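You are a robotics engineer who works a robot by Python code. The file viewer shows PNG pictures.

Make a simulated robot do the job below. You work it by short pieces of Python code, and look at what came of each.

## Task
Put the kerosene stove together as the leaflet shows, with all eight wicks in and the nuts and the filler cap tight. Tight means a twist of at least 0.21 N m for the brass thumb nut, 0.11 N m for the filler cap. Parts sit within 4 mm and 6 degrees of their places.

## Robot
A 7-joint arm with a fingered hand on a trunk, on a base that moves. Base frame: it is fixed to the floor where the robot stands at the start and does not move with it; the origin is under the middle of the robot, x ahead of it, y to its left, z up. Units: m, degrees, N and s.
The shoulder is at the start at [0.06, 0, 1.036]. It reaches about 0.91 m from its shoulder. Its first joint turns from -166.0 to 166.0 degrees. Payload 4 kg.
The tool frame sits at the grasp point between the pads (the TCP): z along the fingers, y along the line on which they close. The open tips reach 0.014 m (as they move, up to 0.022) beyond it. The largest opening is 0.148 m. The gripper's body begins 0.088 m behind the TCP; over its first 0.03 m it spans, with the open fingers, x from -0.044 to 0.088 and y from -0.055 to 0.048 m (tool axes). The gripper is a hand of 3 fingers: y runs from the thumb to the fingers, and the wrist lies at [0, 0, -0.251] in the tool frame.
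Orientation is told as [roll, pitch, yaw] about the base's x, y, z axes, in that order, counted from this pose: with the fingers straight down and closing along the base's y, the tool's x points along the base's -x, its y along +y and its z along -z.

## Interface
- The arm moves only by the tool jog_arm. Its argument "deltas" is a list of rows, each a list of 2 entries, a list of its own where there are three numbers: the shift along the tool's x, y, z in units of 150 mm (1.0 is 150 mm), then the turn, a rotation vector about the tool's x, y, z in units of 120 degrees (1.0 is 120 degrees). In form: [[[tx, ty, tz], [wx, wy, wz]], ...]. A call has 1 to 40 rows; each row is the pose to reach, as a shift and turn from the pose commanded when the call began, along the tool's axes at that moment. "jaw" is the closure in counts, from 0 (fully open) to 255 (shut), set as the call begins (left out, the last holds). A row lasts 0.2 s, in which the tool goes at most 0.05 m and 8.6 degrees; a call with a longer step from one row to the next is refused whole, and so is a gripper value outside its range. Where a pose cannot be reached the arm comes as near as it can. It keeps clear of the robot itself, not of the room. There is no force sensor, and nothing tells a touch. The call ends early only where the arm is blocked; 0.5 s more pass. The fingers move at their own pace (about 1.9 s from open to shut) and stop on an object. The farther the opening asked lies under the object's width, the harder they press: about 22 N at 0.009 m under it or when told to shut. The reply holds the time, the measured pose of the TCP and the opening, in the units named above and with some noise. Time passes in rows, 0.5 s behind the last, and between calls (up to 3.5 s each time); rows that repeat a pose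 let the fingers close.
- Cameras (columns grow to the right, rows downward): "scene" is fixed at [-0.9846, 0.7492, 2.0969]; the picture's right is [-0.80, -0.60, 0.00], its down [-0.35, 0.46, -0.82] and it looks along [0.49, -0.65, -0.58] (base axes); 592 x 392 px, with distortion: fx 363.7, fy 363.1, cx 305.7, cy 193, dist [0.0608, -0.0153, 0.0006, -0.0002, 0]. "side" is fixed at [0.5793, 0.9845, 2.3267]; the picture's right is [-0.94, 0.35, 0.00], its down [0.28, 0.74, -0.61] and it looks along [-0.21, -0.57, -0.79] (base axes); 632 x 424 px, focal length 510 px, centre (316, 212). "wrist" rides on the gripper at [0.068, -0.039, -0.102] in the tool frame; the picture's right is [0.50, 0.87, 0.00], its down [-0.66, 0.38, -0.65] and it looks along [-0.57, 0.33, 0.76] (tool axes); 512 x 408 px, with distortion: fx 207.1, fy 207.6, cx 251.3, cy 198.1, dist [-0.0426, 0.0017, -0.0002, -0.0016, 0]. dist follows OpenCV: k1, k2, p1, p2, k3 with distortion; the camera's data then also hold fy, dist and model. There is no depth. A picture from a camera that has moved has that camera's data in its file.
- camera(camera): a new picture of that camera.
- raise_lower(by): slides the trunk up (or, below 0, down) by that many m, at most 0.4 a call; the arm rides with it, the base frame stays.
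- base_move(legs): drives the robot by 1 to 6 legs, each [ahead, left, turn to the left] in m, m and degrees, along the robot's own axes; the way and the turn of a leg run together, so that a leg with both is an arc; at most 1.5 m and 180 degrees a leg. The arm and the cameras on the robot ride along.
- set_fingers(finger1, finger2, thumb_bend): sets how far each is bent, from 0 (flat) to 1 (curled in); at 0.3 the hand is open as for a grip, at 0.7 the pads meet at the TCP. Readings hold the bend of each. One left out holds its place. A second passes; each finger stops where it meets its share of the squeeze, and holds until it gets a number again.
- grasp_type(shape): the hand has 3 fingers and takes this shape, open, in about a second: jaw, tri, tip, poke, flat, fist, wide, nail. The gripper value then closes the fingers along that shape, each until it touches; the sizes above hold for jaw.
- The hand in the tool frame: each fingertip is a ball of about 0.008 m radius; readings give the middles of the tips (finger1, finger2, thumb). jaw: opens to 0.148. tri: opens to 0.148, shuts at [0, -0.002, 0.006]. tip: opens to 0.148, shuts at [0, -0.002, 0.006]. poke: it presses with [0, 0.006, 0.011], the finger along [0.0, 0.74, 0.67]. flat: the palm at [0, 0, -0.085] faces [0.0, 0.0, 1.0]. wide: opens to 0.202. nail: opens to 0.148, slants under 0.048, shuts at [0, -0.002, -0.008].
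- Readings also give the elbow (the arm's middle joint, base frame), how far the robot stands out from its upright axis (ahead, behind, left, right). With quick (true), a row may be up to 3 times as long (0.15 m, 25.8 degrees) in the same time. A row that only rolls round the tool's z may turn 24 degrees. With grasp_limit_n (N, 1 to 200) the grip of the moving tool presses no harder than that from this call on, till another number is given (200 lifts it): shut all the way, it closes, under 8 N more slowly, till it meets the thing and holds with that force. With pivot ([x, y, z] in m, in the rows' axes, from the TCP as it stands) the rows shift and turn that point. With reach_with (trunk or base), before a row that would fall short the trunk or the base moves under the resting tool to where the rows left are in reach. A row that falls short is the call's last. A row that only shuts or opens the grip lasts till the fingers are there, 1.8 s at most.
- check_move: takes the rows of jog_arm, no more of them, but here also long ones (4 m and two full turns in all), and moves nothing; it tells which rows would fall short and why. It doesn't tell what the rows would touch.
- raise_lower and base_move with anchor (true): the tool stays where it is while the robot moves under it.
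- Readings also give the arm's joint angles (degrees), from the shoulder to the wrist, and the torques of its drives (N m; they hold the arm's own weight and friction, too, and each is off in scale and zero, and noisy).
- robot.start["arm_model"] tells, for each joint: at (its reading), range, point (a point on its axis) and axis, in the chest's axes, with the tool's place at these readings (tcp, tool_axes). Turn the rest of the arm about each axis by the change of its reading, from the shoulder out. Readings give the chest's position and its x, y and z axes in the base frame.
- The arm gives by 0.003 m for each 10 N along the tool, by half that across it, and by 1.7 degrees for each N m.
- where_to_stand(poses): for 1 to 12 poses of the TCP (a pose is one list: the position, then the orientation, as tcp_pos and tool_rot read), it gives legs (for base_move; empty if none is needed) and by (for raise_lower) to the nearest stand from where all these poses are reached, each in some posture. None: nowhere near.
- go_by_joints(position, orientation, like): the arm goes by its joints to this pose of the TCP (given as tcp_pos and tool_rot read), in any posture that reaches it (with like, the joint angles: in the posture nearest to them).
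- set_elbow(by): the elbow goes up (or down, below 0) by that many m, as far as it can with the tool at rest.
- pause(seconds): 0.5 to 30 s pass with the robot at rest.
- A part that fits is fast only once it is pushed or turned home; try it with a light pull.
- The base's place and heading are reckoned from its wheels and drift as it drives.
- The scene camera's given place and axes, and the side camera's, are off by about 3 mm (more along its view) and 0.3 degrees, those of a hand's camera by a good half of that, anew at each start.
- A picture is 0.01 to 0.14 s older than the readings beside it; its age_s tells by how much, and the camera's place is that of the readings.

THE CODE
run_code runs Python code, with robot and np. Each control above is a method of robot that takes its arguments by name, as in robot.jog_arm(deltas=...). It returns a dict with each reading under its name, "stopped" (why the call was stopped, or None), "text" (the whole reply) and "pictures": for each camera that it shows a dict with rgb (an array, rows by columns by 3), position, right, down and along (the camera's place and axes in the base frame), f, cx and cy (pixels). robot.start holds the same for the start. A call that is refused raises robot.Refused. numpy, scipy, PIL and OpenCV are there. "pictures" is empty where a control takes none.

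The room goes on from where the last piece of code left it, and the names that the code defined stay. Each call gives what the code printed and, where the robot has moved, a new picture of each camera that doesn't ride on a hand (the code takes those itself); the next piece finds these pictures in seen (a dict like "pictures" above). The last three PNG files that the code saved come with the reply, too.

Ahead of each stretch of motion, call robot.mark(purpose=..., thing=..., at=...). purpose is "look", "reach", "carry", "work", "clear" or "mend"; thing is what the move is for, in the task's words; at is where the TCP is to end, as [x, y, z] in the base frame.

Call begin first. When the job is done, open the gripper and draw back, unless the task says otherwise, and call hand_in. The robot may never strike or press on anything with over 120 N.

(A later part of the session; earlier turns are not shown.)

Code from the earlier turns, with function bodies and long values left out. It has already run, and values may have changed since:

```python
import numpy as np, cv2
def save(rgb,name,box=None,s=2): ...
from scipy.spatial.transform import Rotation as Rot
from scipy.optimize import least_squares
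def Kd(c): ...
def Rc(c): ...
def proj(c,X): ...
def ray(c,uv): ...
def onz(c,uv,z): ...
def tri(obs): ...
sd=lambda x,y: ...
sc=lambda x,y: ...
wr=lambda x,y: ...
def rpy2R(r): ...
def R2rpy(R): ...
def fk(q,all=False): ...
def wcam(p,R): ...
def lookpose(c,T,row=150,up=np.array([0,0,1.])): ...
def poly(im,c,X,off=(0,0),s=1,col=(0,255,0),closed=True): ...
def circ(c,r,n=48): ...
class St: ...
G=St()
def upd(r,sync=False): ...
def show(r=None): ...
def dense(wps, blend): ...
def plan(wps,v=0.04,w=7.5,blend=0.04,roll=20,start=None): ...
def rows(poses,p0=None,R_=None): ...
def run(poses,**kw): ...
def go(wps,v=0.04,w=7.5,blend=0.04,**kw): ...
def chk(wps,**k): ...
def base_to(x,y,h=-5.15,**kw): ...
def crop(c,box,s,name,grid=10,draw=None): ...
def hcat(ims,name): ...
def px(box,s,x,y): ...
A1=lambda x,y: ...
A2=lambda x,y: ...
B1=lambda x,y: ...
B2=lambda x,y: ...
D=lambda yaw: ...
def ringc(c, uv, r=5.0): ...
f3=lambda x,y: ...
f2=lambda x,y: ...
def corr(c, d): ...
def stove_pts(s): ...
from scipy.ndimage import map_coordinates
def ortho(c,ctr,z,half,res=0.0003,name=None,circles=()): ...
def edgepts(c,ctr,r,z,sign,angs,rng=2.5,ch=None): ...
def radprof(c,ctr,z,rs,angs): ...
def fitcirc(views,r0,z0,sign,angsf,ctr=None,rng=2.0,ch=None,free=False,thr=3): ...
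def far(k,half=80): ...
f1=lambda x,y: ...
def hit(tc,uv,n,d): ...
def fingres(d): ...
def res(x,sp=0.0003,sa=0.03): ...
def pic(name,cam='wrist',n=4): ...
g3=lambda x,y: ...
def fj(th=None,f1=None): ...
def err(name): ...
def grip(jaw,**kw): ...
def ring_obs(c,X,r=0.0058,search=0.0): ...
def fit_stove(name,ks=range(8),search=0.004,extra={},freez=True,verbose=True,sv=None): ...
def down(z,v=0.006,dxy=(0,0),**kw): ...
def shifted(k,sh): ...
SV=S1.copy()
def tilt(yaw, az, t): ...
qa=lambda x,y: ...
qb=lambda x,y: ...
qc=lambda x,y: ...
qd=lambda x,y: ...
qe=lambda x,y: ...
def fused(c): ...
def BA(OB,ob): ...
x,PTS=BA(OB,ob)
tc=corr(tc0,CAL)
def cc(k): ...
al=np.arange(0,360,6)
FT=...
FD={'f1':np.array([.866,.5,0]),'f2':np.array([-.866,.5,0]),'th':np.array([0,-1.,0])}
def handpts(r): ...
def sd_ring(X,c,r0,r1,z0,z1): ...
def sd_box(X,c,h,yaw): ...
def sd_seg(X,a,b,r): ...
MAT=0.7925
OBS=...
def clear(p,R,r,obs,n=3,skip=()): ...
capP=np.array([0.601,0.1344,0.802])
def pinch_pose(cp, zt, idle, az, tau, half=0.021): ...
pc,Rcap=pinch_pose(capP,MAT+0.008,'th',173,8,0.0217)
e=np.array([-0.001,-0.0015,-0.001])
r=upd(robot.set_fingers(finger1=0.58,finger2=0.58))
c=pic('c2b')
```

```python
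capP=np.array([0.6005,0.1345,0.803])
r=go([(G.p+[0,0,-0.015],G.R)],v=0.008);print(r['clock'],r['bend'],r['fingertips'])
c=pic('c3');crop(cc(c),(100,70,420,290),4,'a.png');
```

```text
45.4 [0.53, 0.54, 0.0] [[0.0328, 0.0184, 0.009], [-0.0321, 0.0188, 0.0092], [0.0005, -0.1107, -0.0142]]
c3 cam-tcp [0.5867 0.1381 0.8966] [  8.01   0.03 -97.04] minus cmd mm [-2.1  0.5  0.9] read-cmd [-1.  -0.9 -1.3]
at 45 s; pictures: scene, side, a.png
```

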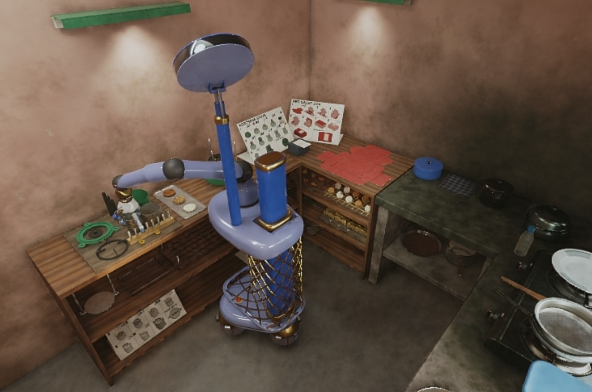

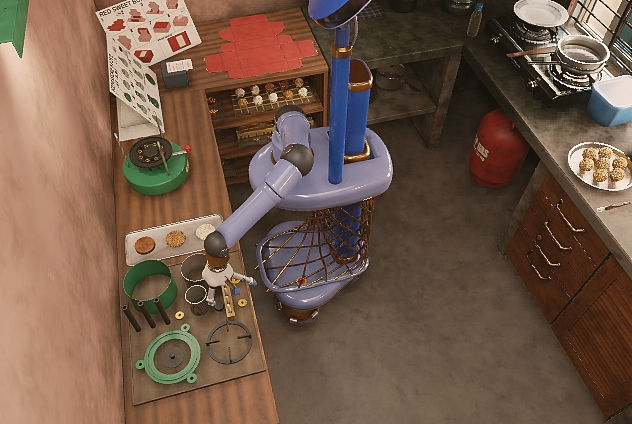

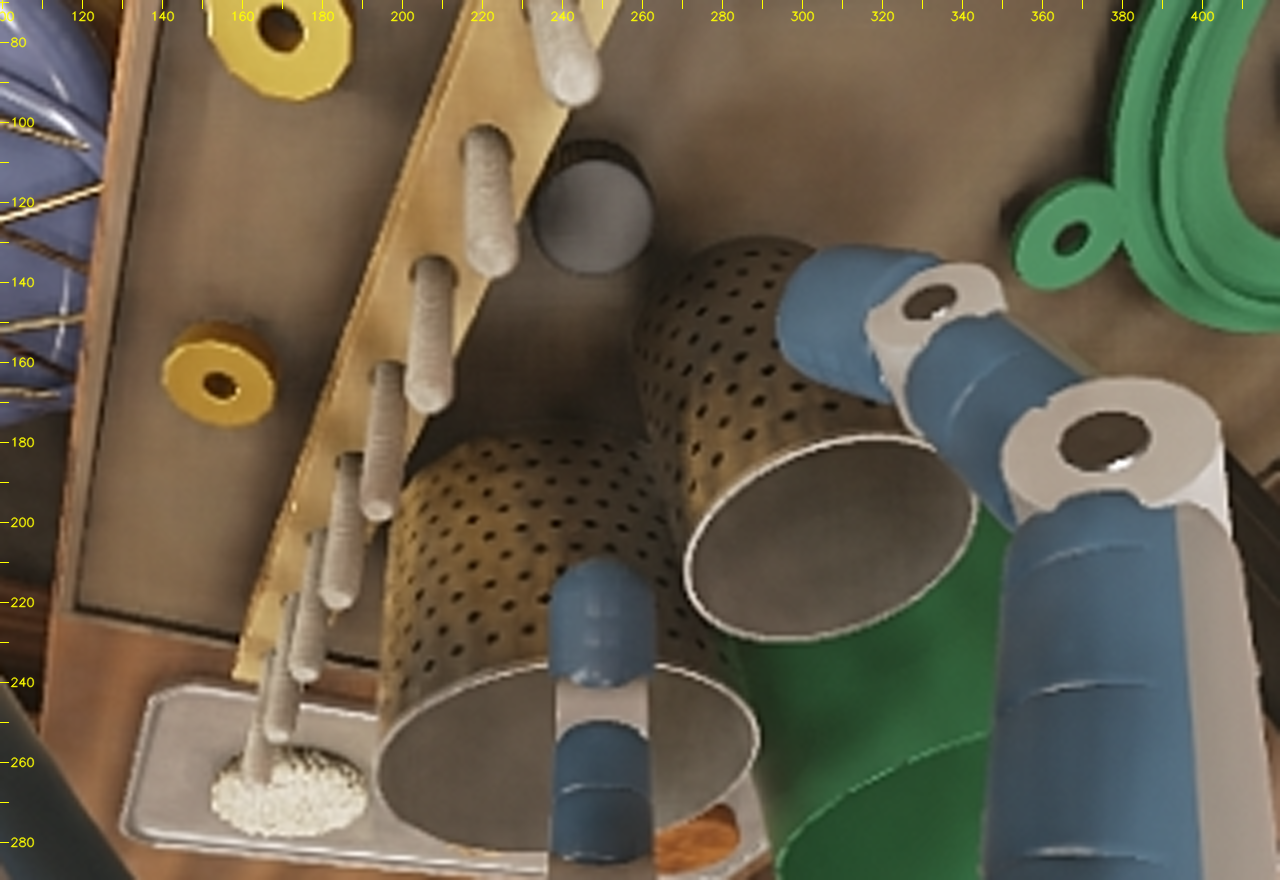

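```python
def pinch_pose(cp,zt,idle,az,tau,half=0.021,tz=0.008):
    off={'th':-90,'f1':150,'f2':30}[idle];R_=tilt(az-off,az,tau);r=half/0.866
    pt=-FD[idle]*r*0.5+[0,0,tz]
    return np.r_[cp[:2],zt]-R_@pt,R_
pc,Rcap=pinch_pose(capP,MAT+0.0085,'th',173,8,0.0217)
for dz in (0,0.02,0.04,0.06): print(clear(pc+[0,0,dz],Rcap,[0.0375,0.0375,0.03],{k:v for k,v in OBS.items() if k[:3] in('inn','out','sup','pro')},3))
e=np.array([-0.001,-0.0005,-0.0003])
go([(pc-e+[0,0,0.012],Rcap),(pc-e,Rcap)],v=[0.025,0.008],blend=0);show();print(G.last['fingertips'])
c=pic('c4');crop(cc(c),(170,100,350,260),6,'a.png');
```

```text
[(9.3, 'outer', 'f2-p'), (15.9, 'inner', 'f2-d'), (19.2, 'supring', 'f1-d')]
[(9.3, 'outer', 'f2-p'), (15.9, 'inner', 'f2-d'), (23.9, 'prong1', 'f1-d')]
[(12.6, 'outer', 'f2-m'), (15.9, 'inner', 'f2-d'), (32.5, 'prong1', 'f1-d')]
[(16.0, 'inner', 'f2-d'), (16.8, 'outer', 'f2-m'), (46.6, 'prong1', 'f1-d')]
t 47.0 tcp [0.5866, 0.1361, 0.8067] [8.1, -0.1, -96.9] w 0.1166 bend [0.57, 0.57, 0.0] 
  q [-83.4, 71.4, -49.2, 79.9, 55.5, 49.0, 24.3] tq [-0.28, -11.55, -4.31, -2.42, 0.09, -0.09, -0.08] base [0.1409, -0.2723, -4.9] cz 1.1337 stop None
[[0.0284, 0.0163, 0.0056], [-0.0264, 0.0161, 0.0059], [0.0005, -0.1107, -0.0142]]
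c4 cam-tcp [0.5876 0.136  0.8078] [  7.98  -0.   -96.99] minus cmd mm [-0.4 -0.7  0.3] read-cmd [-1.5 -0.5 -0.8]
at 47 s; pictures: scene, side, a.png
```

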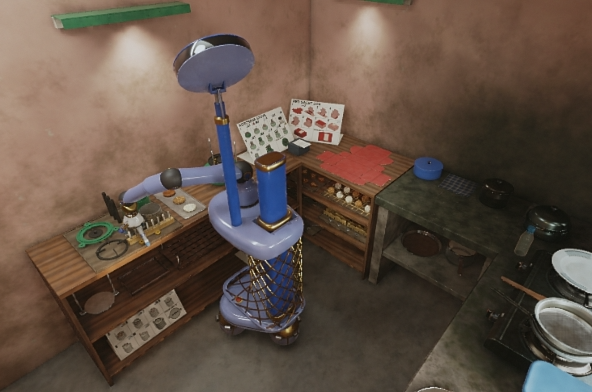

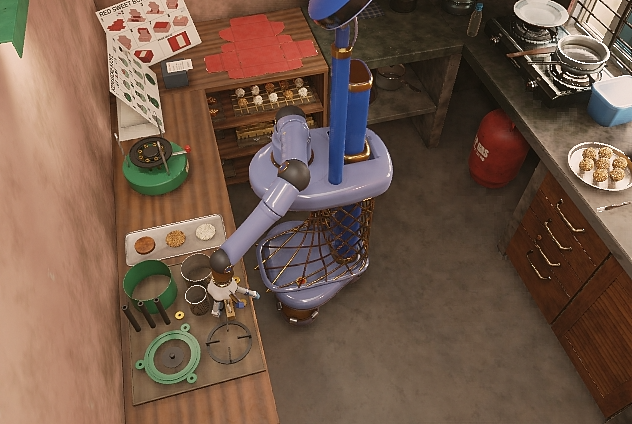

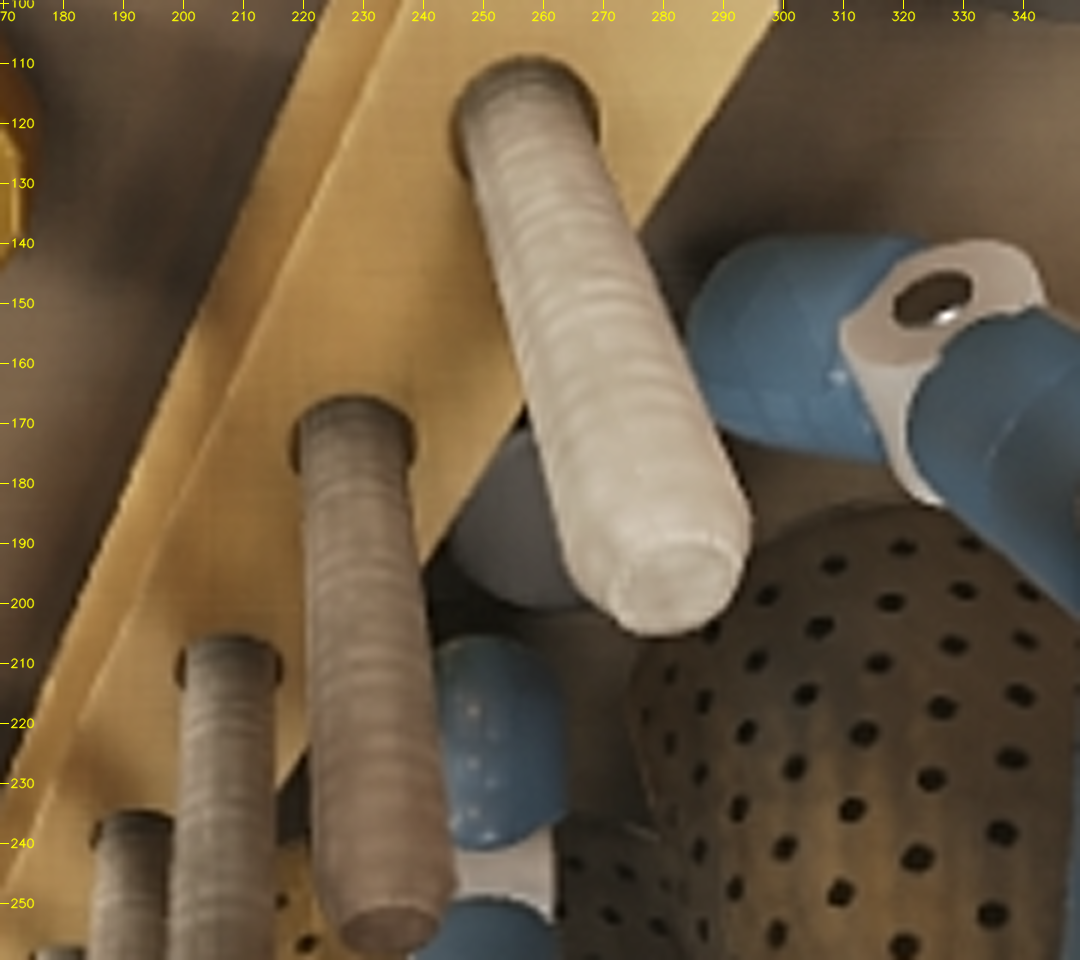

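```python
down(G.p[2]-0.0035,v=0.004)
r=upd(robot.set_fingers(finger1=0.7,finger2=0.7));print(r['clock'],r['bend'],r['fingertips']);show()
c=pic('c5');crop(cc(c),(200,120,340,250),7,'a.png');
```

```text
cmd [0.5881 0.1366 0.804 ] read-cmd mm [-0.4  0.6 -0.6] rot [8.2, -0.1, -96.9] w 0.1166 tq [-0.21, -12.26, -4.32, -2.46, 0.1, -0.14, -0.09]
48.8 [0.59, 0.61, 0.0] [[0.0224, 0.0115, 0.0115], [-0.02, 0.01, 0.0108], [0.0005, -0.1107, -0.0142]]
t 48.8 tcp [0.5898, 0.1368, 0.8081] [8.4, 0.2, -97.0] w 0.1116 bend [0.59, 0.61, 0.0] 
  q [-83.4, 71.4, -49.2, 79.9, 55.6, 48.6, 24.4] tq [-2.08, -9.07, -2.05, -1.08, 0.23, 0.49, -0.15] base [0.141, -0.2723, -5.0] cz 1.1338 stop None
c5 cam-tcp [0.5872 0.1359 0.8083] [  8.34   0.17 -96.99] minus cmd mm [-0.9 -0.8  4.3] read-cmd [1.7 0.2 4.1]
at 49 s; pictures: scene, side, a.png
```

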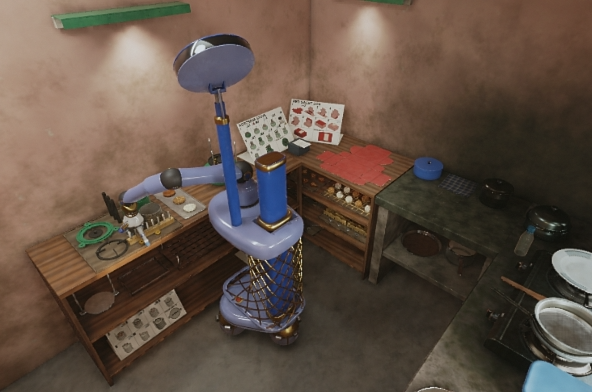

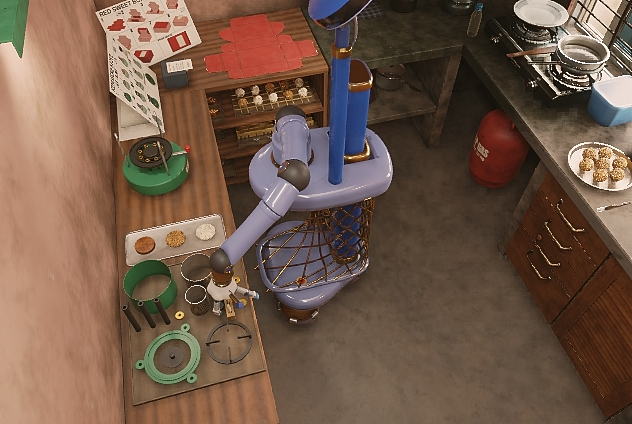

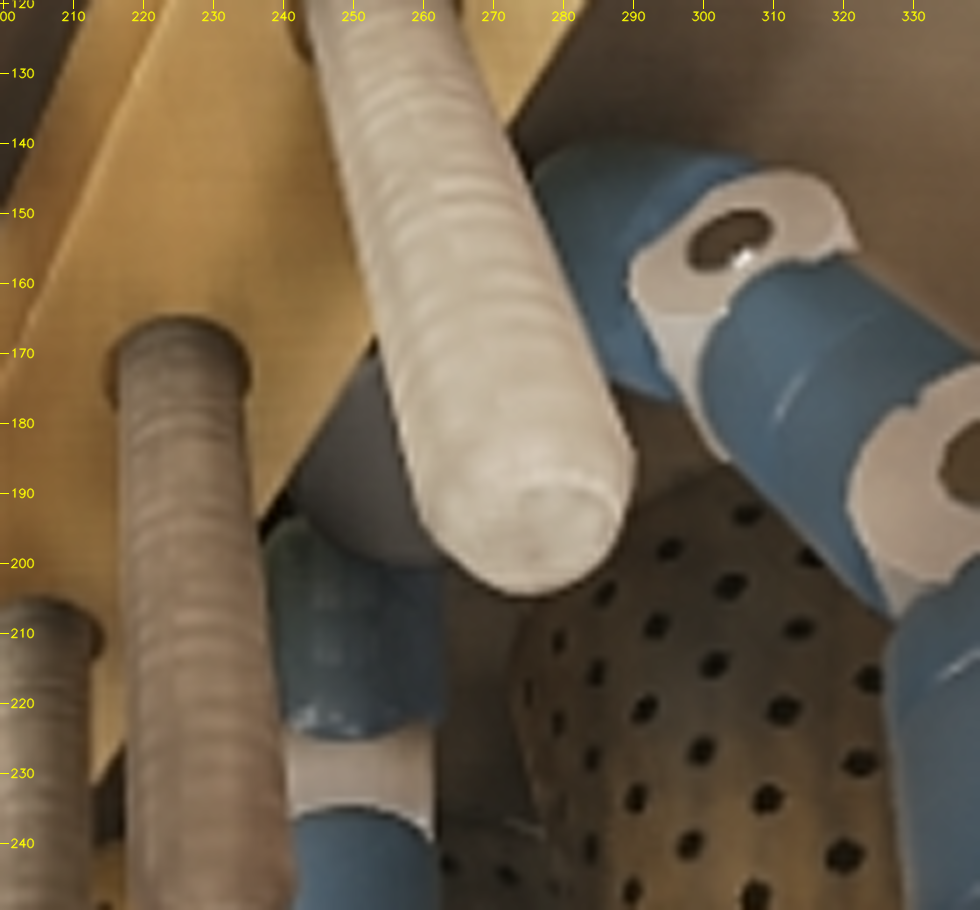

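```python
robot.mark(purpose='carry',thing='filler cap',at=[0.738,-0.645,0.88])
p=G.p.copy()
r=go([(p+[0,0,0.02],G.R),(p+[0,0,0.11],G.R)],v=[0.008,0.025],blend=0);print(r['bend'],r['fingertips']);show()
c=pic('c6');crop(cc(c),(210,130,330,240),8,'a.png');
```

```text
[0.59, 0.61, 0.0] [[0.0215, 0.0087, 0.0128], [-0.0187, 0.0093, 0.0113], [0.0005, -0.1107, -0.0142]]
t 50.8 tcp [0.588, 0.1365, 0.9135] [8.1, 0.2, -96.8] w 0.1092 bend [0.59, 0.61, 0.0] 
  q [-87.1, 61.9, -56.5, 81.7, 50.2, 58.1, 25.8] tq [0.41, -10.63, -4.85, -3.02, -0.04, -0.02, -0.06] base [0.1409, -0.2723, -4.9] cz 1.1354 stop None
c6 cam-tcp [0.5856 0.1355 0.9143] [  8.02   0.08 -96.97] minus cmd mm [-2.5 -1.2  0.3] read-cmd [-0.1 -0.1 -0.5]
at 51 s; pictures: scene, side, a.png
```

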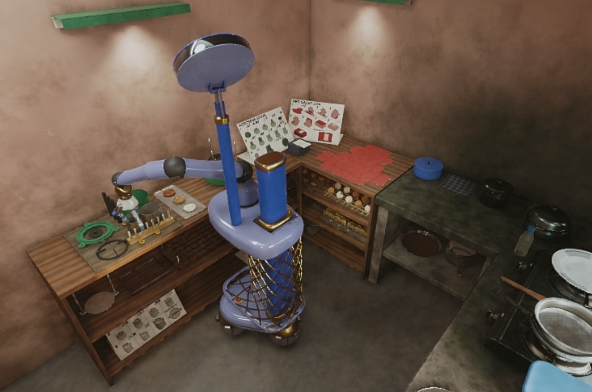

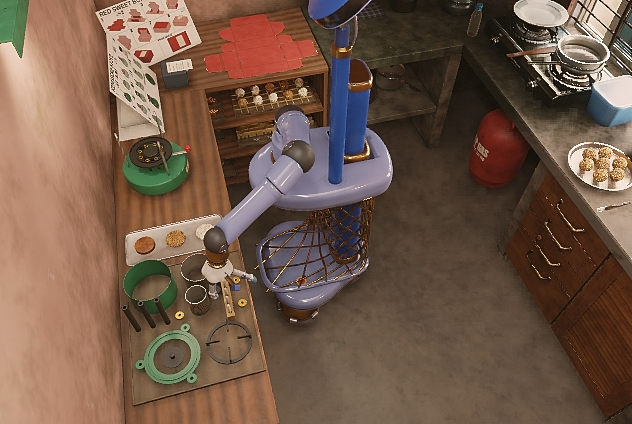

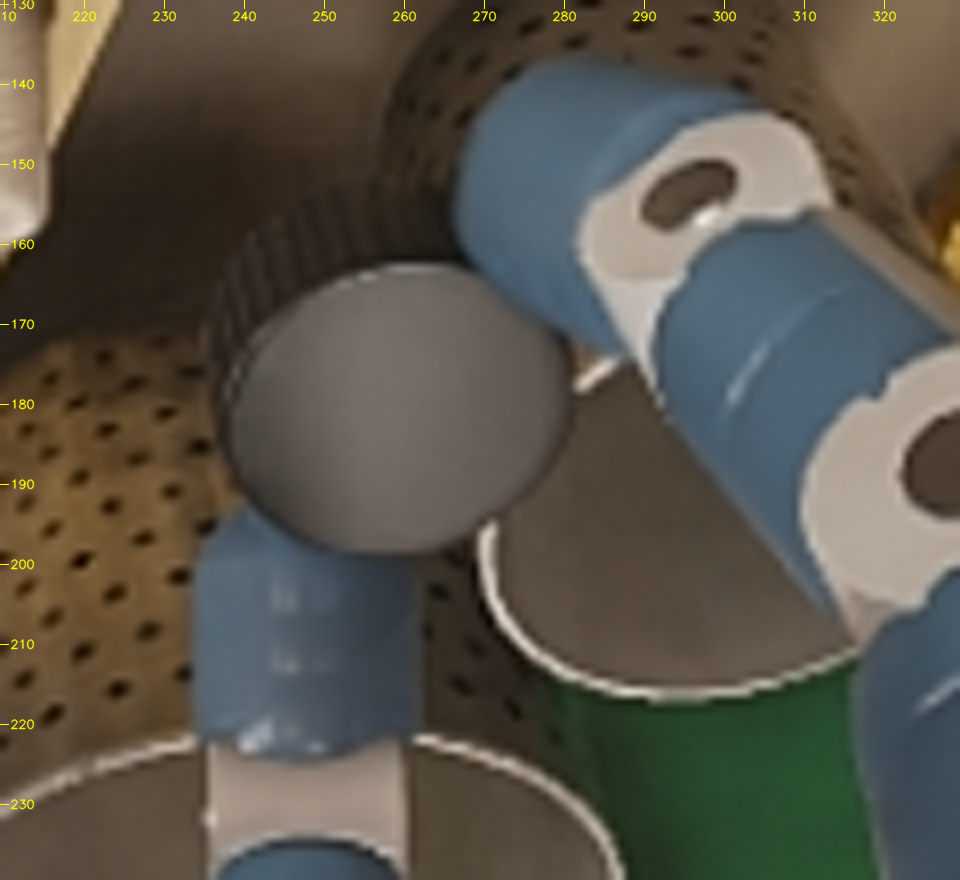

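```python
def frame_n(nv):
    nv=np.array(nv,float);nv/=np.linalg.norm(nv);a=np.cross([0,1,0],nv);a/=np.linalg.norm(a);return np.array([a,np.cross(nv,a),nv]).T
def circ3(ctr,nv,r,angs=np.arange(0,360,7.5)):
    F=frame_n(nv);a=np.radians(angs);return np.array(ctr)+r*np.c_[np.cos(a),np.sin(a),0*a]@F.T
def edge3(c,ctr,nv,r,sign,angs,rng,ch=None):
    im=c['rgb'].astype(float);Y=im.mean(2) if ch is None else im@np.array(ch,float)
    p0=proj(c,circ3(ctr,nv,r,angs));tg=proj(c,circ3(ctr,nv,r,angs+.5))-p0;nn=np.c_[tg[:,1],-tg[:,0]];nn/=np.linalg.norm(nn,axis=1)[:,None]
    nn*=np.sign(((proj(c,circ3(ctr,nv,r*1.01,angs))-p0)*nn).sum(1))[:,None]
    t=np.arange(-rng,rng+.01,.1);Q=p0[:,None]+t[None,:,None]*nn[:,None]
    V=map_coordinates(Y,[Q[...,1],Q[...,0]],order=3)
    if sign=='ridge': g=V-np.minimum(V[:,:1],V[:,-1:])
    else:
        g=np.gradient(V,axis=1)*10;g=np.abs(g) if sign==0 else g*sign
    k=g.argmax(1);return Q[np.arange(len(angs)),k],g.max(1)
def fit3(c,ctr,nv,r,sign,angs=np.arange(0,360,5.),rng=3,thr=3,ch=None,sn=0.3,sz=0.01,pts=None):
    x0=np.r_[ctr,np.array(nv[:2])/nv[2]];x=x0.copy();sg=np.sign(nv[2])
    for it in range(4):
        if pts is not None and it==0: u=np.array(pts,float)
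        else:
            u,g=edge3(c,x[:3],sg*np.r_[x[3:],1],r,sign,angs,rng if it<2 and pts is None else 1.3,ch);u=u[g>thr]
        v=ray(c,u)
        def f(y):
            nn=np.r_[y[3:],1];t=((y[:3]-c['position'])@nn)/(v@nn);X=c['position']+v*t[:,None]
            return np.r_[(np.linalg.norm(X-y[:3],axis=1)-r)/0.0002,(y[3:]-x0[3:])/sn,(y[2]-x0[2])/sz]
        s=least_squares(f,x,loss='cauchy',x_scale=[1e-3]*3+[.05]*2);x=s.x
    nn=sg*np.r_[x[3:],1];return x[:3],nn/np.linalg.norm(nn),len(u),np.median(np.abs(s.fun))*0.2
def toolcam(k):
    c=dict(tc);c['rgb']=(G.pics[k] if isinstance(k,str) else k)['rgb'];return c
t6=toolcam('c6');n0=Rcap.T@[0,0,-1.];print(n0)
q6=lambda x,y:px((210,130),8,x,y)
ct,nv,N,rs_=fit3(t6,[0.001,0.01,0.007],n0,0.01425,-1,pts=[q6(*u) for u in [(231,420),(270,325),(340,275),(420,263),(560,335),(569,390),(520,492),(400,551),(290,525)]],thr=2)
print(ct,nv,N,rs_,np.degrees(np.arccos(nv@n0)))
crop(t6,(220,135,300,215),12,'a.png',draw=[(circ3(ct,nv,0.01425),),(circ3(ct+nv*0.012,nv,0.015),(255,0,0))]);
fj(None,[(330,188),q6(689,194)])
```

```text
[ 0.     -0.1392  0.9903]
[-0.0014  0.0079  0.0083] [-0.119  -0.05    0.9916] 72 0.16296086220777758 8.527509163492656
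f1 r 0.0415 z -0.0433
f1 r 0.0332 z -0.0067
at 51 s; pictures: a.png
```

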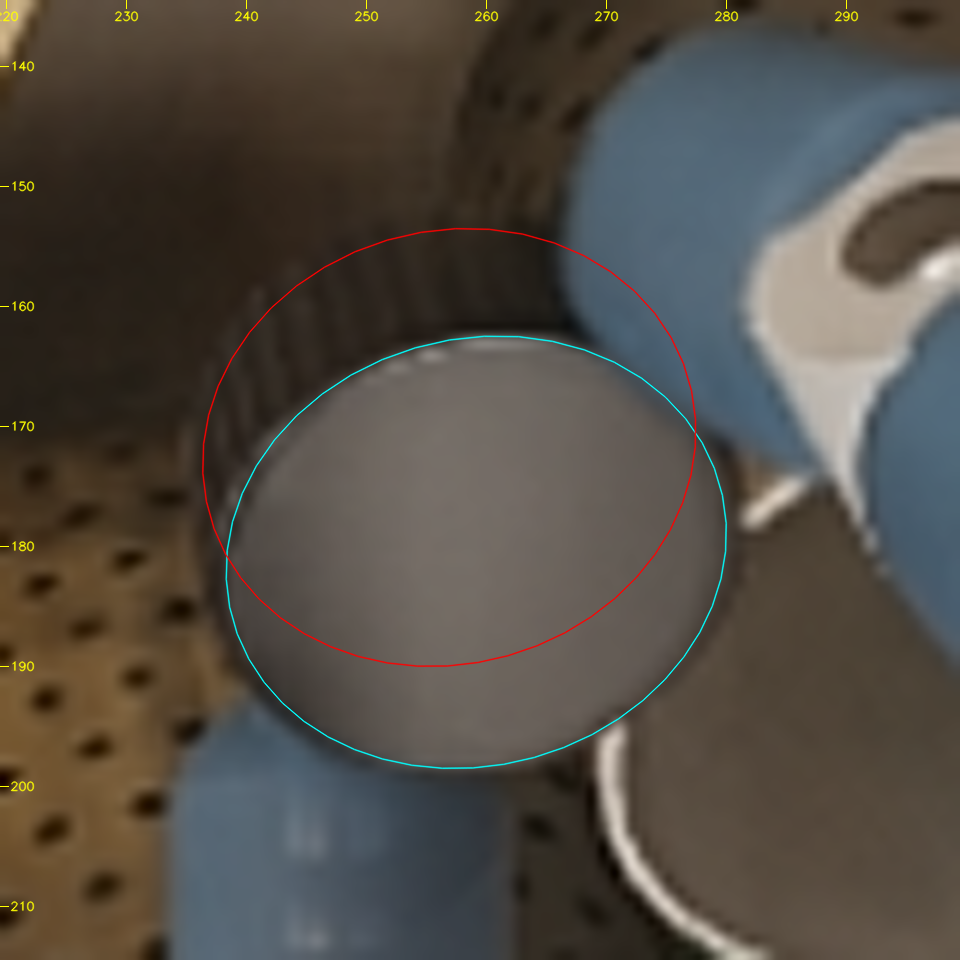

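```python
print('spike',tri([(cc('p1'),g3(585,198)),(cc('p2'),g3(568,345)),(cc('p3'),g3(553,371))]))
print('wheel',tri([(cc('p1'),g3(577,142)),(cc('p2'),g3(561,279)),(cc('p3'),g3(545,298))]))
sh=np.r_[SV[:2]-[0.6911,-0.5397],0]
LB=tri([(shifted('s4',sh),f3(181,933)),(shifted('s1',sh),(190.3,168.5))]);print('leaflet BL',LB)
LT=tri([(shifted('s2',sh),g3(197,476)),(shifted('s1',sh),(144,279.5))]);print('leaflet TL',LT)
c=shifted('s3',sh);print('wall foot',onz(c,f3(0,840),0.787),onz(c,f3(1200,912),0.787))
def stove_obs(sv):
    o=stove_pts(sv);c=sv[:2];O={'plate':lambda X:sd_ring(X,c,0,0.0812,0.904,0.9155),'tank':lambda X:sd_ring(X,c,0,0.120,0.787,0.857)}
    for k in('rodB','rodL','rodR'): O[k]=(lambda q:lambda X:sd_seg(X,[q[0],q[1],0.857],q,0.0035))(o[k])
    return O
def sd_leaf(X):
    a=LB[0];u=LT[0]-a;Lu=np.linalg.norm(u);u=u/Lu;v=np.array([-0.07,-1,0]);v-=u*(u@v);v/=np.linalg.norm(v)
    Y=X-a;return np.linalg.norm(Y-np.clip(Y@u,0,Lu)[:,None]*u-np.clip(Y@v,0,0.43)[:,None]*v,axis=1)
ENV={'leaf':sd_leaf,'wall':lambda X:(0.908+0.085*X[:,1])-X[:,0],'table':lambda X:X[:,2]-0.787}
SO={**stove_obs(SV),**ENV};nk=stove_pts(SV)['neck'];print(nk)
for tau in (8,15,20,25):
    print(tau)
    for az in range(-25,-115,-10):
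        p_,R_=pinch_pose(nk,0.868,'th',az,tau,0.021,0.006);wv=p_-0.251*R_[:,2]
        print('  ',az,clear(p_,R_,[0.03,0.03,0.109],SO,2,('tank',)),round(np.hypot(wv[0]-0.18,wv[1]+0.605),3))
```

```text
spike (array([ 0.3902, -0.1552,  0.2756]), [array([0.4, 0.1]), array([-0.4, -0.1]), array([-0.1,  0. ])])
wheel (array([ 0.3454, -0.1259,  0.161 ]), [array([0.2, 0. ]), array([-0.5, -0.1]), array([0.3, 0.1])])
leaflet BL (array([ 0.6268, -0.771 ,  0.7845]), [array([-0.2, -0.7]), array([-0.4,  0.4])])
leaflet TL (array([ 0.7701, -0.7851,  1.0506]), [array([ 4.7, -0. ]), array([-1.3,  0.6])])
wall foot [ 0.8419 -0.8572  0.787 ] [ 0.8835 -0.3026  0.787 ]
[ 0.7329 -0.6357  0.868 ]
8
   -25 [(-15.5, 'plate', 'f2-m'), (-0.1, 'wall', 'th-d')] 0.598
   -35 [(-11.0, 'plate', 'f2-m'), (8.8, 'wall', 'th-d')] 0.595
   -45 [(-3.0, 'plate', 'f2-m'), (20.9, 'wall', 'th-d')] 0.59
   -55 [(5.0, 'plate', 'f2-m'), (33.5, 'leaf', 'cam')] 0.584
   -65 [(12.6, 'plate', 'f2-m'), (42.8, 'rodR', 'f1-p')] 0.578
   -75 [(5.2, 'plate', 'f1-m'), (38.1, 'rodR', 'f1-p')] 0.57
   -85 [(-2.9, 'plate', 'f1-m'), (35.8, 'rodR', 'f1-p')] 0.563
   -95 [(-10.9, 'plate', 'f1-m'), (33.0, 'leaf', 'th-m')] 0.554
   -105 [(-15.5, 'plate', 'f1-m'), (24.5, 'leaf', 'th-m')] 0.546
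15
   -25 [(-12.9, 'plate', 'f2-m'), (0.7, 'wall', 'wrist')] 0.627
   -35 [(-5.4, 'plate', 'f2-m'), (6.9, 'wall', 'wrist')] 0.622
   -45 [(1.9, 'plate', 'f2-m'), (15.3, 'wall', 'wrist')] 0.614
   -55 [(9.3, 'plate', 'f2-m'), (20.5, 'leaf', 'cam')] 0.605
   -65 [(16.4, 'plate', 'f2-m'), (29.4, 'leaf', 'cam')] 0.595
   -75 [(9.4, 'plate', 'f1-m'), (41.5, 'table', 'th-d')] 0.583
   -85 [(2.1, 'plate', 'f1-m'), (38.0, 'rodR', 'f1-p')] 0.57
   -95 [(-5.3, 'plate', 'f1-m'), (34.6, 'leaf', 'th-m')] 0.557
   -105 [(-12.8, 'plate', 'f1-m'), (25.4, 'leaf', 'th-m')] 0.543
20
   -25 [(-20.6, 'wall', 'wrist'), (-9.5, 'plate', 'f2-m')] 0.647
   -35 [(-12.7, 'wall', 'wrist'), (-2.4, 'plate', 'f2-m')] 0.64
   -45 [(-2.1, 'wall', 'wrist'), (5.0, 'plate', 'f2-m')] 0.631
   -55 [(11.0, 'wall', 'wrist'), (12.0, 'plate', 'f2-m')] 0.62
   -65 [(18.8, 'plate', 'f2-m'), (19.3, 'leaf', 'cam')] 0.607
   -75 [(12.1, 'plate', 'f1-m'), (28.6, 'leaf', 'wrist')] 0.592
   -85 [(5.1, 'plate', 'f1-m'), (30.7, 'leaf', 'wrist')] 0.576
   -95 [(-2.3, 'plate', 'f1-m'), (31.4, 'table', 'th-d')] 0.559
   -105 [(-9.4, 'plate', 'f1-m'), (27.3, 'leaf', 'th-m')] 0.542
25
   -25 [(-41.2, 'wall', 'wrist'), (-6.6, 'plate', 'f2-m')] 0.666
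   -35 [(-31.7, 'wall', 'wrist'), (0.7, 'plate', 'f2-m')] 0.658
   -45 [(-18.8, 'wall', 'wrist'), (7.7, 'plate', 'f2-m')] 0.648
   -55 [(-3.0, 'wall', 'wrist'), (9.2, 'leaf', 'cam')] 0.635
   -65 [(10.0, 'leaf', 'cam'), (15.3, 'wall', 'wrist')] 0.619
   -75 [(8.6, 'leaf', 'wrist'), (14.8, 'plate', 'f1-m')] 0.602
   -85 [(7.9, 'plate', 'f1-m'), (12.5, 'leaf', 'wrist')] 0.583
   -95 [(0.8, 'plate', 'f1-m'), (21.6, 'table', 'th-d')] 0.563
   -105 [(-6.5, 'plate', 'f1-m'), (21.6, 'table', 'th-d')] 0.542
at 51 s; pictures: none, as the robot has not moved
```

```python
capT=np.array([0.0010,0.0085,0.006]);capN=np.array([-0.03,-0.11,0.993]);capN/=np.linalg.norm(capN)
Rn=tilt(38,-52,8)
w1=[(G.p+[0,-0.03,0.07],G.R),([0.752,-0.322,1.085],Rn)]
print(chk(w1,w=8.2));go(w1,w=8.2,v=0.045,blend=0.05);show()
base_to(0.118,-0.598,-5.0);show();print(G.last['fingertips'])
c=pic('c7');save(c['rgb'],'a.png',s=3)
```

```text
every row is in reach
fingertips at the last pose, as now bent (base frame): [[0.729, -0.327, 1.073], [0.761, -0.302, 1.075], [0.822, -0.41, 1.083]]
t 55.3 tcp [0.7524, -0.3229, 1.0836] [7.8, 0.2, 38.0] w 0.1093 bend [0.59, 0.61, 0.0] 
  q [-13.8, 45.9, -32.8, 58.3, 27.2, 88.1, -147.4] tq [-0.65, -11.59, -2.51, -4.05, 0.15, 0.02, -0.06] base [0.1409, -0.2723, -4.9] cz 1.1351 stop None
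t 57.6 tcp [0.7268, -0.6426, 1.0826] [7.8, 0.3, 37.9] w 0.1093 bend [0.59, 0.61, 0.0] 
  q [-13.7, 45.9, -32.8, 58.4, 27.3, 88.0, -147.3] tq [-0.92, -11.19, -1.95, -4.44, 0.11, 0.13, -0.07] base [0.1149, -0.5942, -5.0] cz 1.136 stop None
[[0.0216, 0.0076, 0.0135], [-0.0187, 0.0093, 0.0113], [0.0005, -0.1107, -0.0142]]
c7 cam-tcp [ 0.728  -0.6435  1.0829] [ 7.75  0.14 37.83] minus cmd mm [ 1.2 -0.9  0.3] read-cmd [0. 0. 0.]
at 58 s; pictures: scene, side, a.png
```

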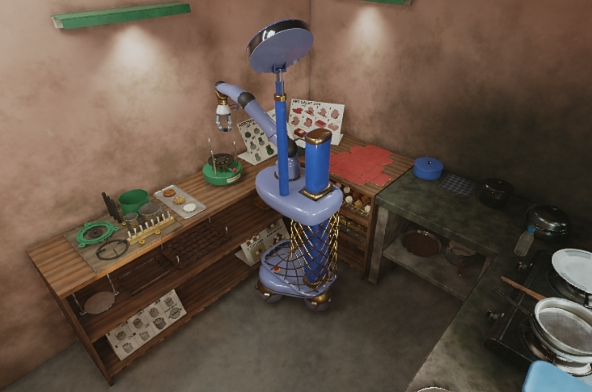

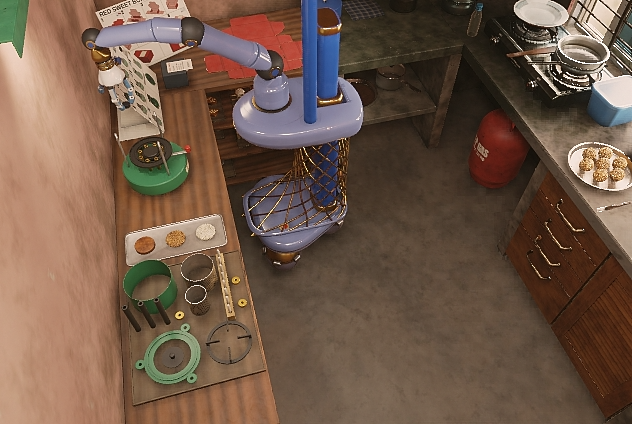

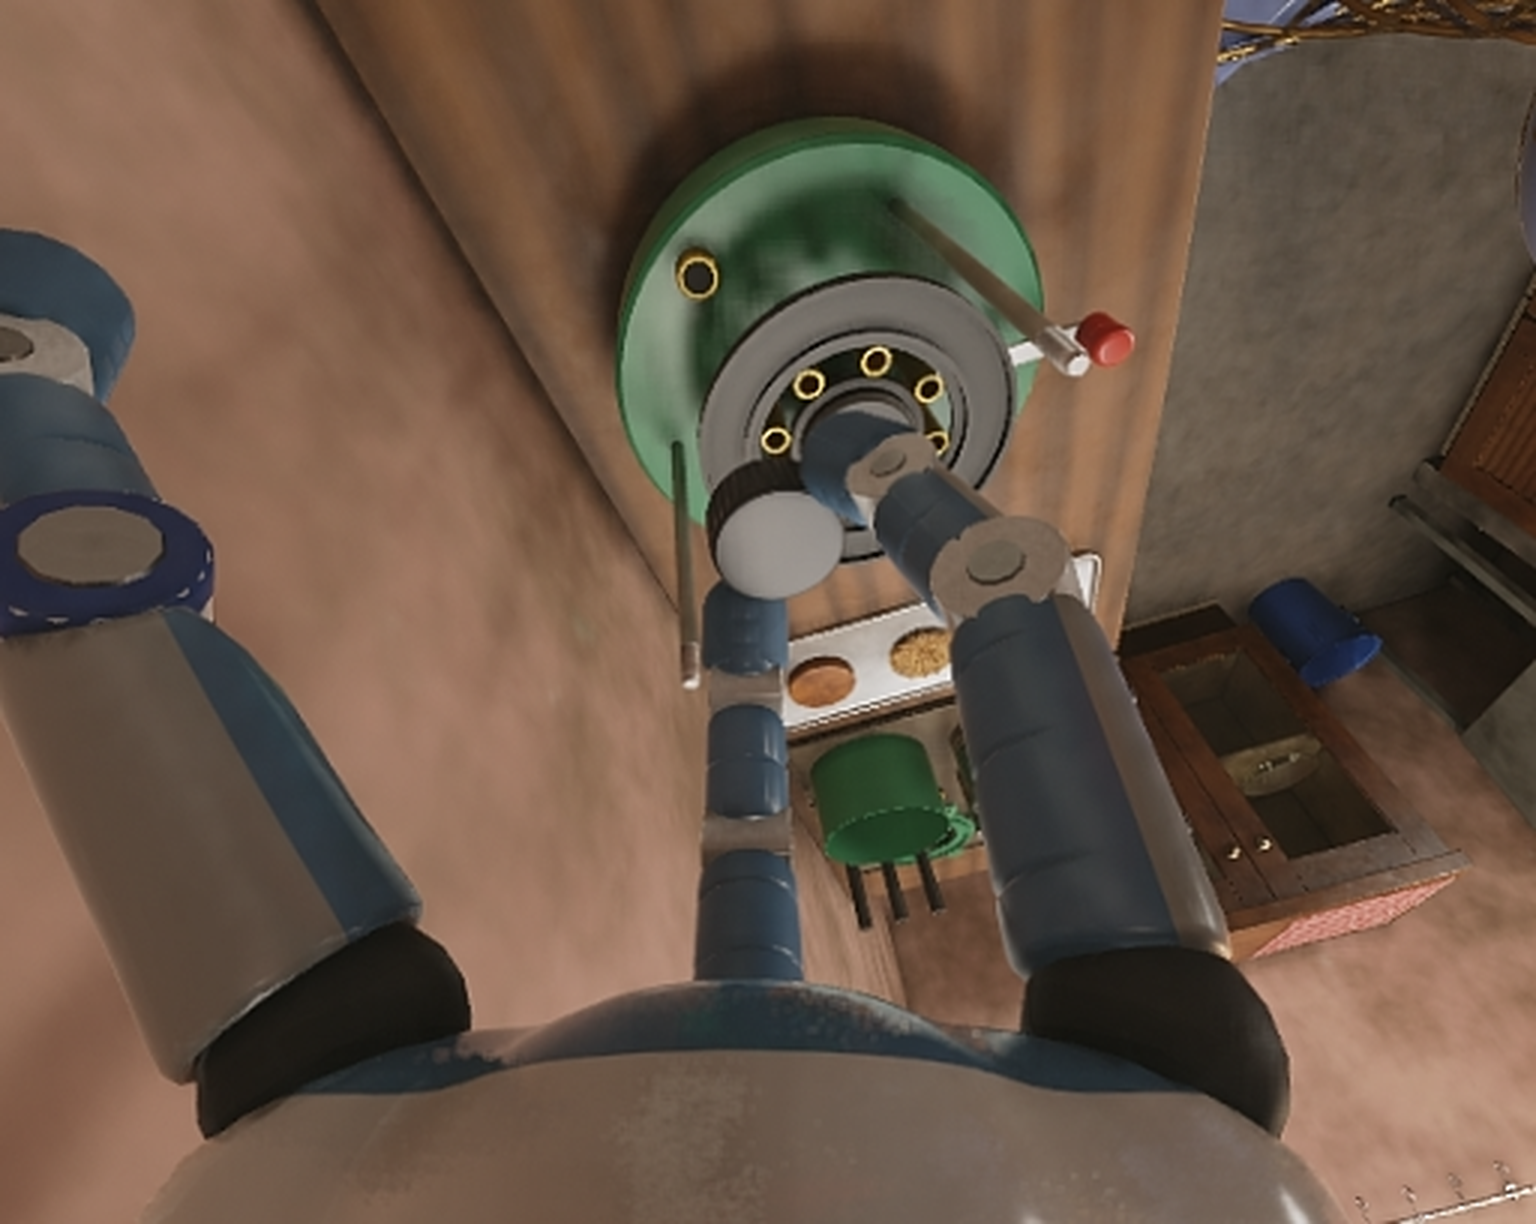

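```python
c=cc('c7');uv,q=ring_obs(c,onz(c,g3(697,276),0.868),r=0.0085,search=0.002);print(uv,q)
sv=SV.copy();sv[:2]+=(onz(c,uv,0.868)-stove_pts(SV)['neck'])[:2]
SV=fit_stove('c7',ks=[4,5,6,7],search=0.002,extra={'neck':uv,'rodR':g3(1077,365)},sv=sv);print(SV)
nk=stove_pts(SV)['neck'];print(nk,onz(c,uv,nk[2]))
t7=toolcam('c7')
for r_ in (0.0136,0.01425):
    ct,nv,N,rs_=fit3(t7,[0.0,0.008,0.007],n0,r_,-1,rng=2,thr=5);print(ct,nv,N,rs_)
im=crop(t7,(225,140,295,210),13,None,draw=[(circ3(ct,nv,0.01425),),(circ3(ct+nv*0.012,nv,0.015),(255,0,0))])
im2=crop(t7,(225,140,295,210),13,None);im2=(255*(im2/255.)**0.5).astype(np.uint8);hcat([im,im2],'a.png')
```

```text
[232.2334  92.1826] 1.0
c7 ['neck', 'rodR', 't4', 't5', 't6', 't7'] d [-0.6574 -0.0876 -0.1126 -0.0477] res [ 1.2 -0.9 -0.4 -1.3  0.5  0.1 -0.1  0.3 -0.2 -0.2 -0.1  0.8]
[  0.6886  -0.5381  -4.6135   0.043    0.9085   0.0976   1.0295   0.1028 -60.6      0.868 ]
[ 0.7317 -0.6315  0.868 ] [ 0.7326 -0.6313  0.868 ]
[0.0028 0.0052 0.0007] [-0.0972 -0.1205  0.9879] 72 0.07200721921361494
[-0.0003  0.0073  0.0059] [-0.0983 -0.1203  0.9879] 72 0.07606596136917193
at 58 s; pictures: a.png
```

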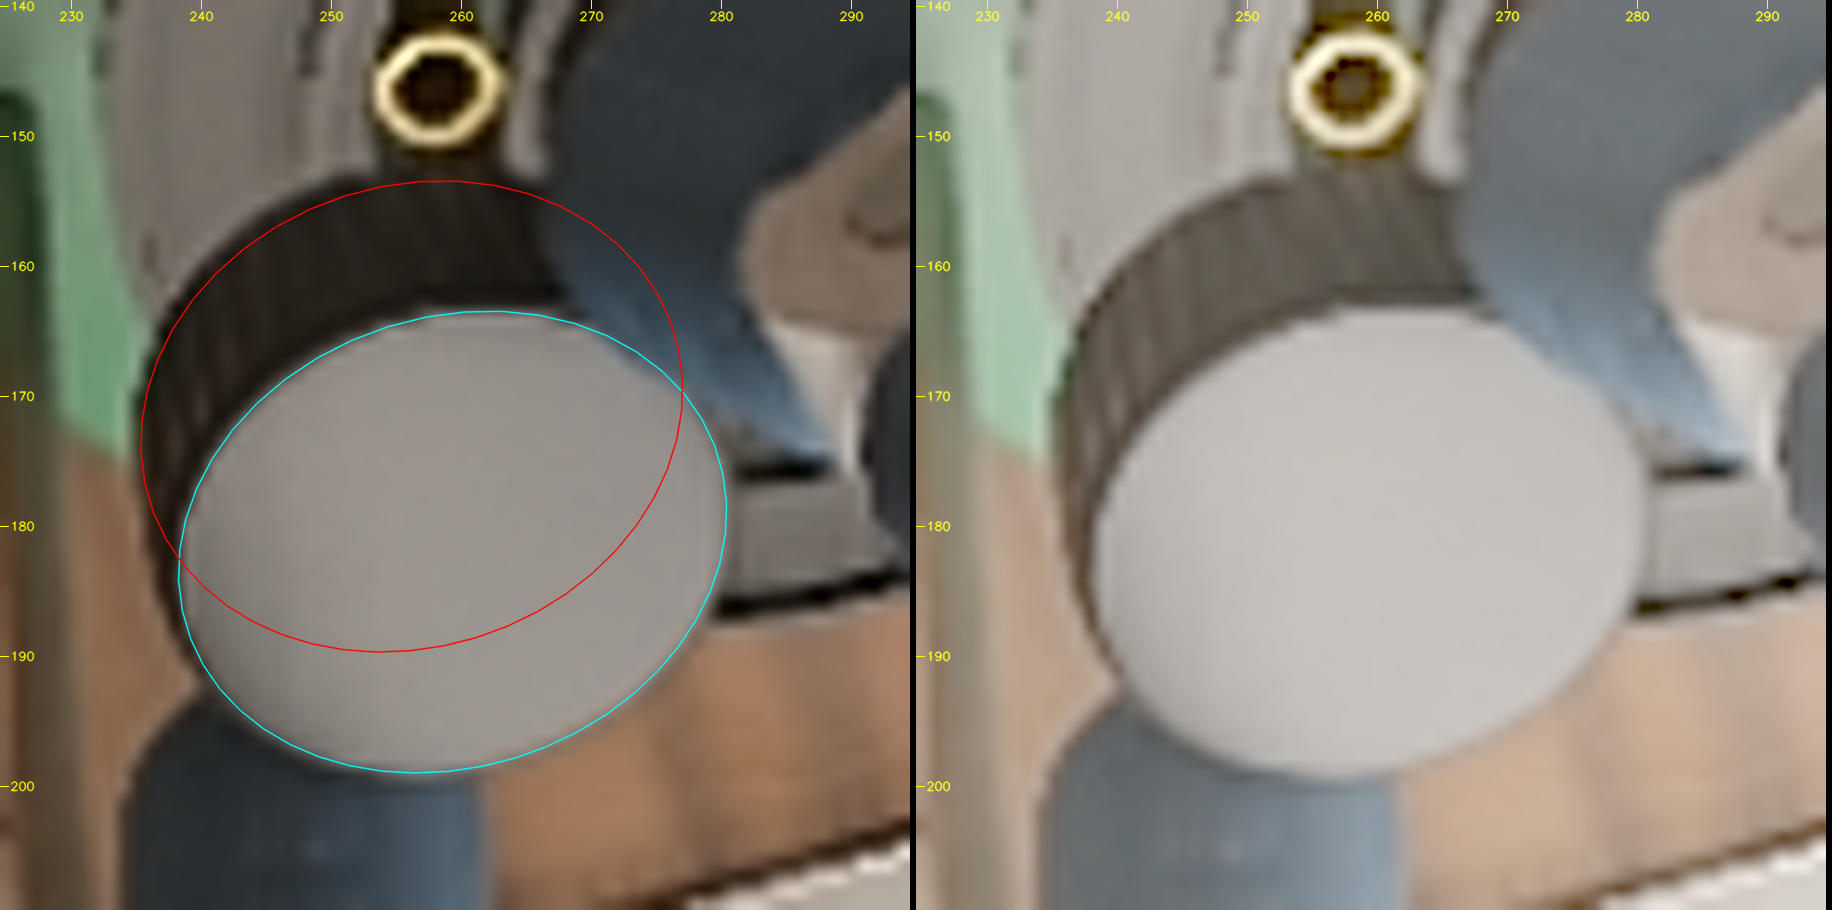

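```python
capN=np.array([-0.09,-0.12,0.9887]);capT=np.array([0.0010,0.0064,0.0037]);capB=capT+0.012*capN
def align(nv,yaw):
    # hand orientation with the given yaw in which the tool vector nv points straight down
    nv=np.array(nv,float)/np.linalg.norm(nv);ax=np.cross(nv,[0,0,1.]);s=np.linalg.norm(ax)
    return D(yaw)@Rot.from_rotvec(ax/max(s,1e-9)*np.arcsin(s)).as_matrix()
FTfree=FT['f'].copy();FTload=np.array([[0.0,0.043,-0.0433,0.034,-0.008],[0.1,0.043,-0.0433,0.034,-0.008]])
FT['f']=FTload
nk=np.array([0.7322,-0.6314,0.868]);SO={**stove_obs(SV),**ENV}
for yaw in range(55,-10,-7):
    R_=align(capN,yaw);p_=np.r_[nk[:2],0.860]-R_@capB;print(yaw,clear(p_,R_,[0.023,0.023,0.109],SO,2,('tank',)))
FT['f']=FTfree
Rn=align(capN,38);p_=np.r_[nk[:2],0.903]-Rn@capB
go([(p_,Rn)],v=0.035);show()
c=pic('c8');crop(cc(c),(200,90,340,220),8,'a.png',draw=[(circ(nk,0.0087),)]);
```

```text
55 [(-12.4, 'plate', 'f2-m'), (14.7, 'wall', 'th-d')]
48 [(-7.5, 'plate', 'f2-p'), (22.4, 'wall', 'th-d')]
41 [(-2.4, 'plate', 'f2-p'), (31.5, 'wall', 'th-d')]
34 [(2.7, 'plate', 'f2-m'), (35.5, 'wall', 'wrist')]
27 [(7.4, 'plate', 'f1-m'), (37.6, 'wall', 'wrist')]
20 [(3.5, 'plate', 'f1-m'), (40.3, 'wall', 'wrist')]
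13 [(-0.4, 'plate', 'f1-m'), (43.6, 'wall', 'wrist')]
6 [(-4.2, 'plate', 'f1-m'), (47.5, 'wall', 'wrist')]
-1 [(-7.8, 'plate', 'f1-m'), (46.2, 'leaf', 'th-m')]
-8 [(-11.1, 'plate', 'f1-m'), (38.6, 'leaf', 'th-m')]
t 59.2 tcp [0.7374, -0.6362, 0.9186] [7.1, 5.2, 38.4] w 0.1093 bend [0.59, 0.61, 0.0] 
  q [-14.6, 60.1, -29.6, 61.6, 27.7, 73.6, -146.9] tq [-1.13, -12.65, -2.49, -3.95, 0.05, 0.07, -0.08] base [0.1149, -0.5938, -5.0] cz 1.1323 stop None
c8 cam-tcp [ 0.7378 -0.6368  0.9185] [ 7.02  5.09 38.4 ] minus cmd mm [ 0.4 -0.9  0.7] read-cmd [-0.  -0.2  0.8]
at 59 s; pictures: scene, side, a.png
```

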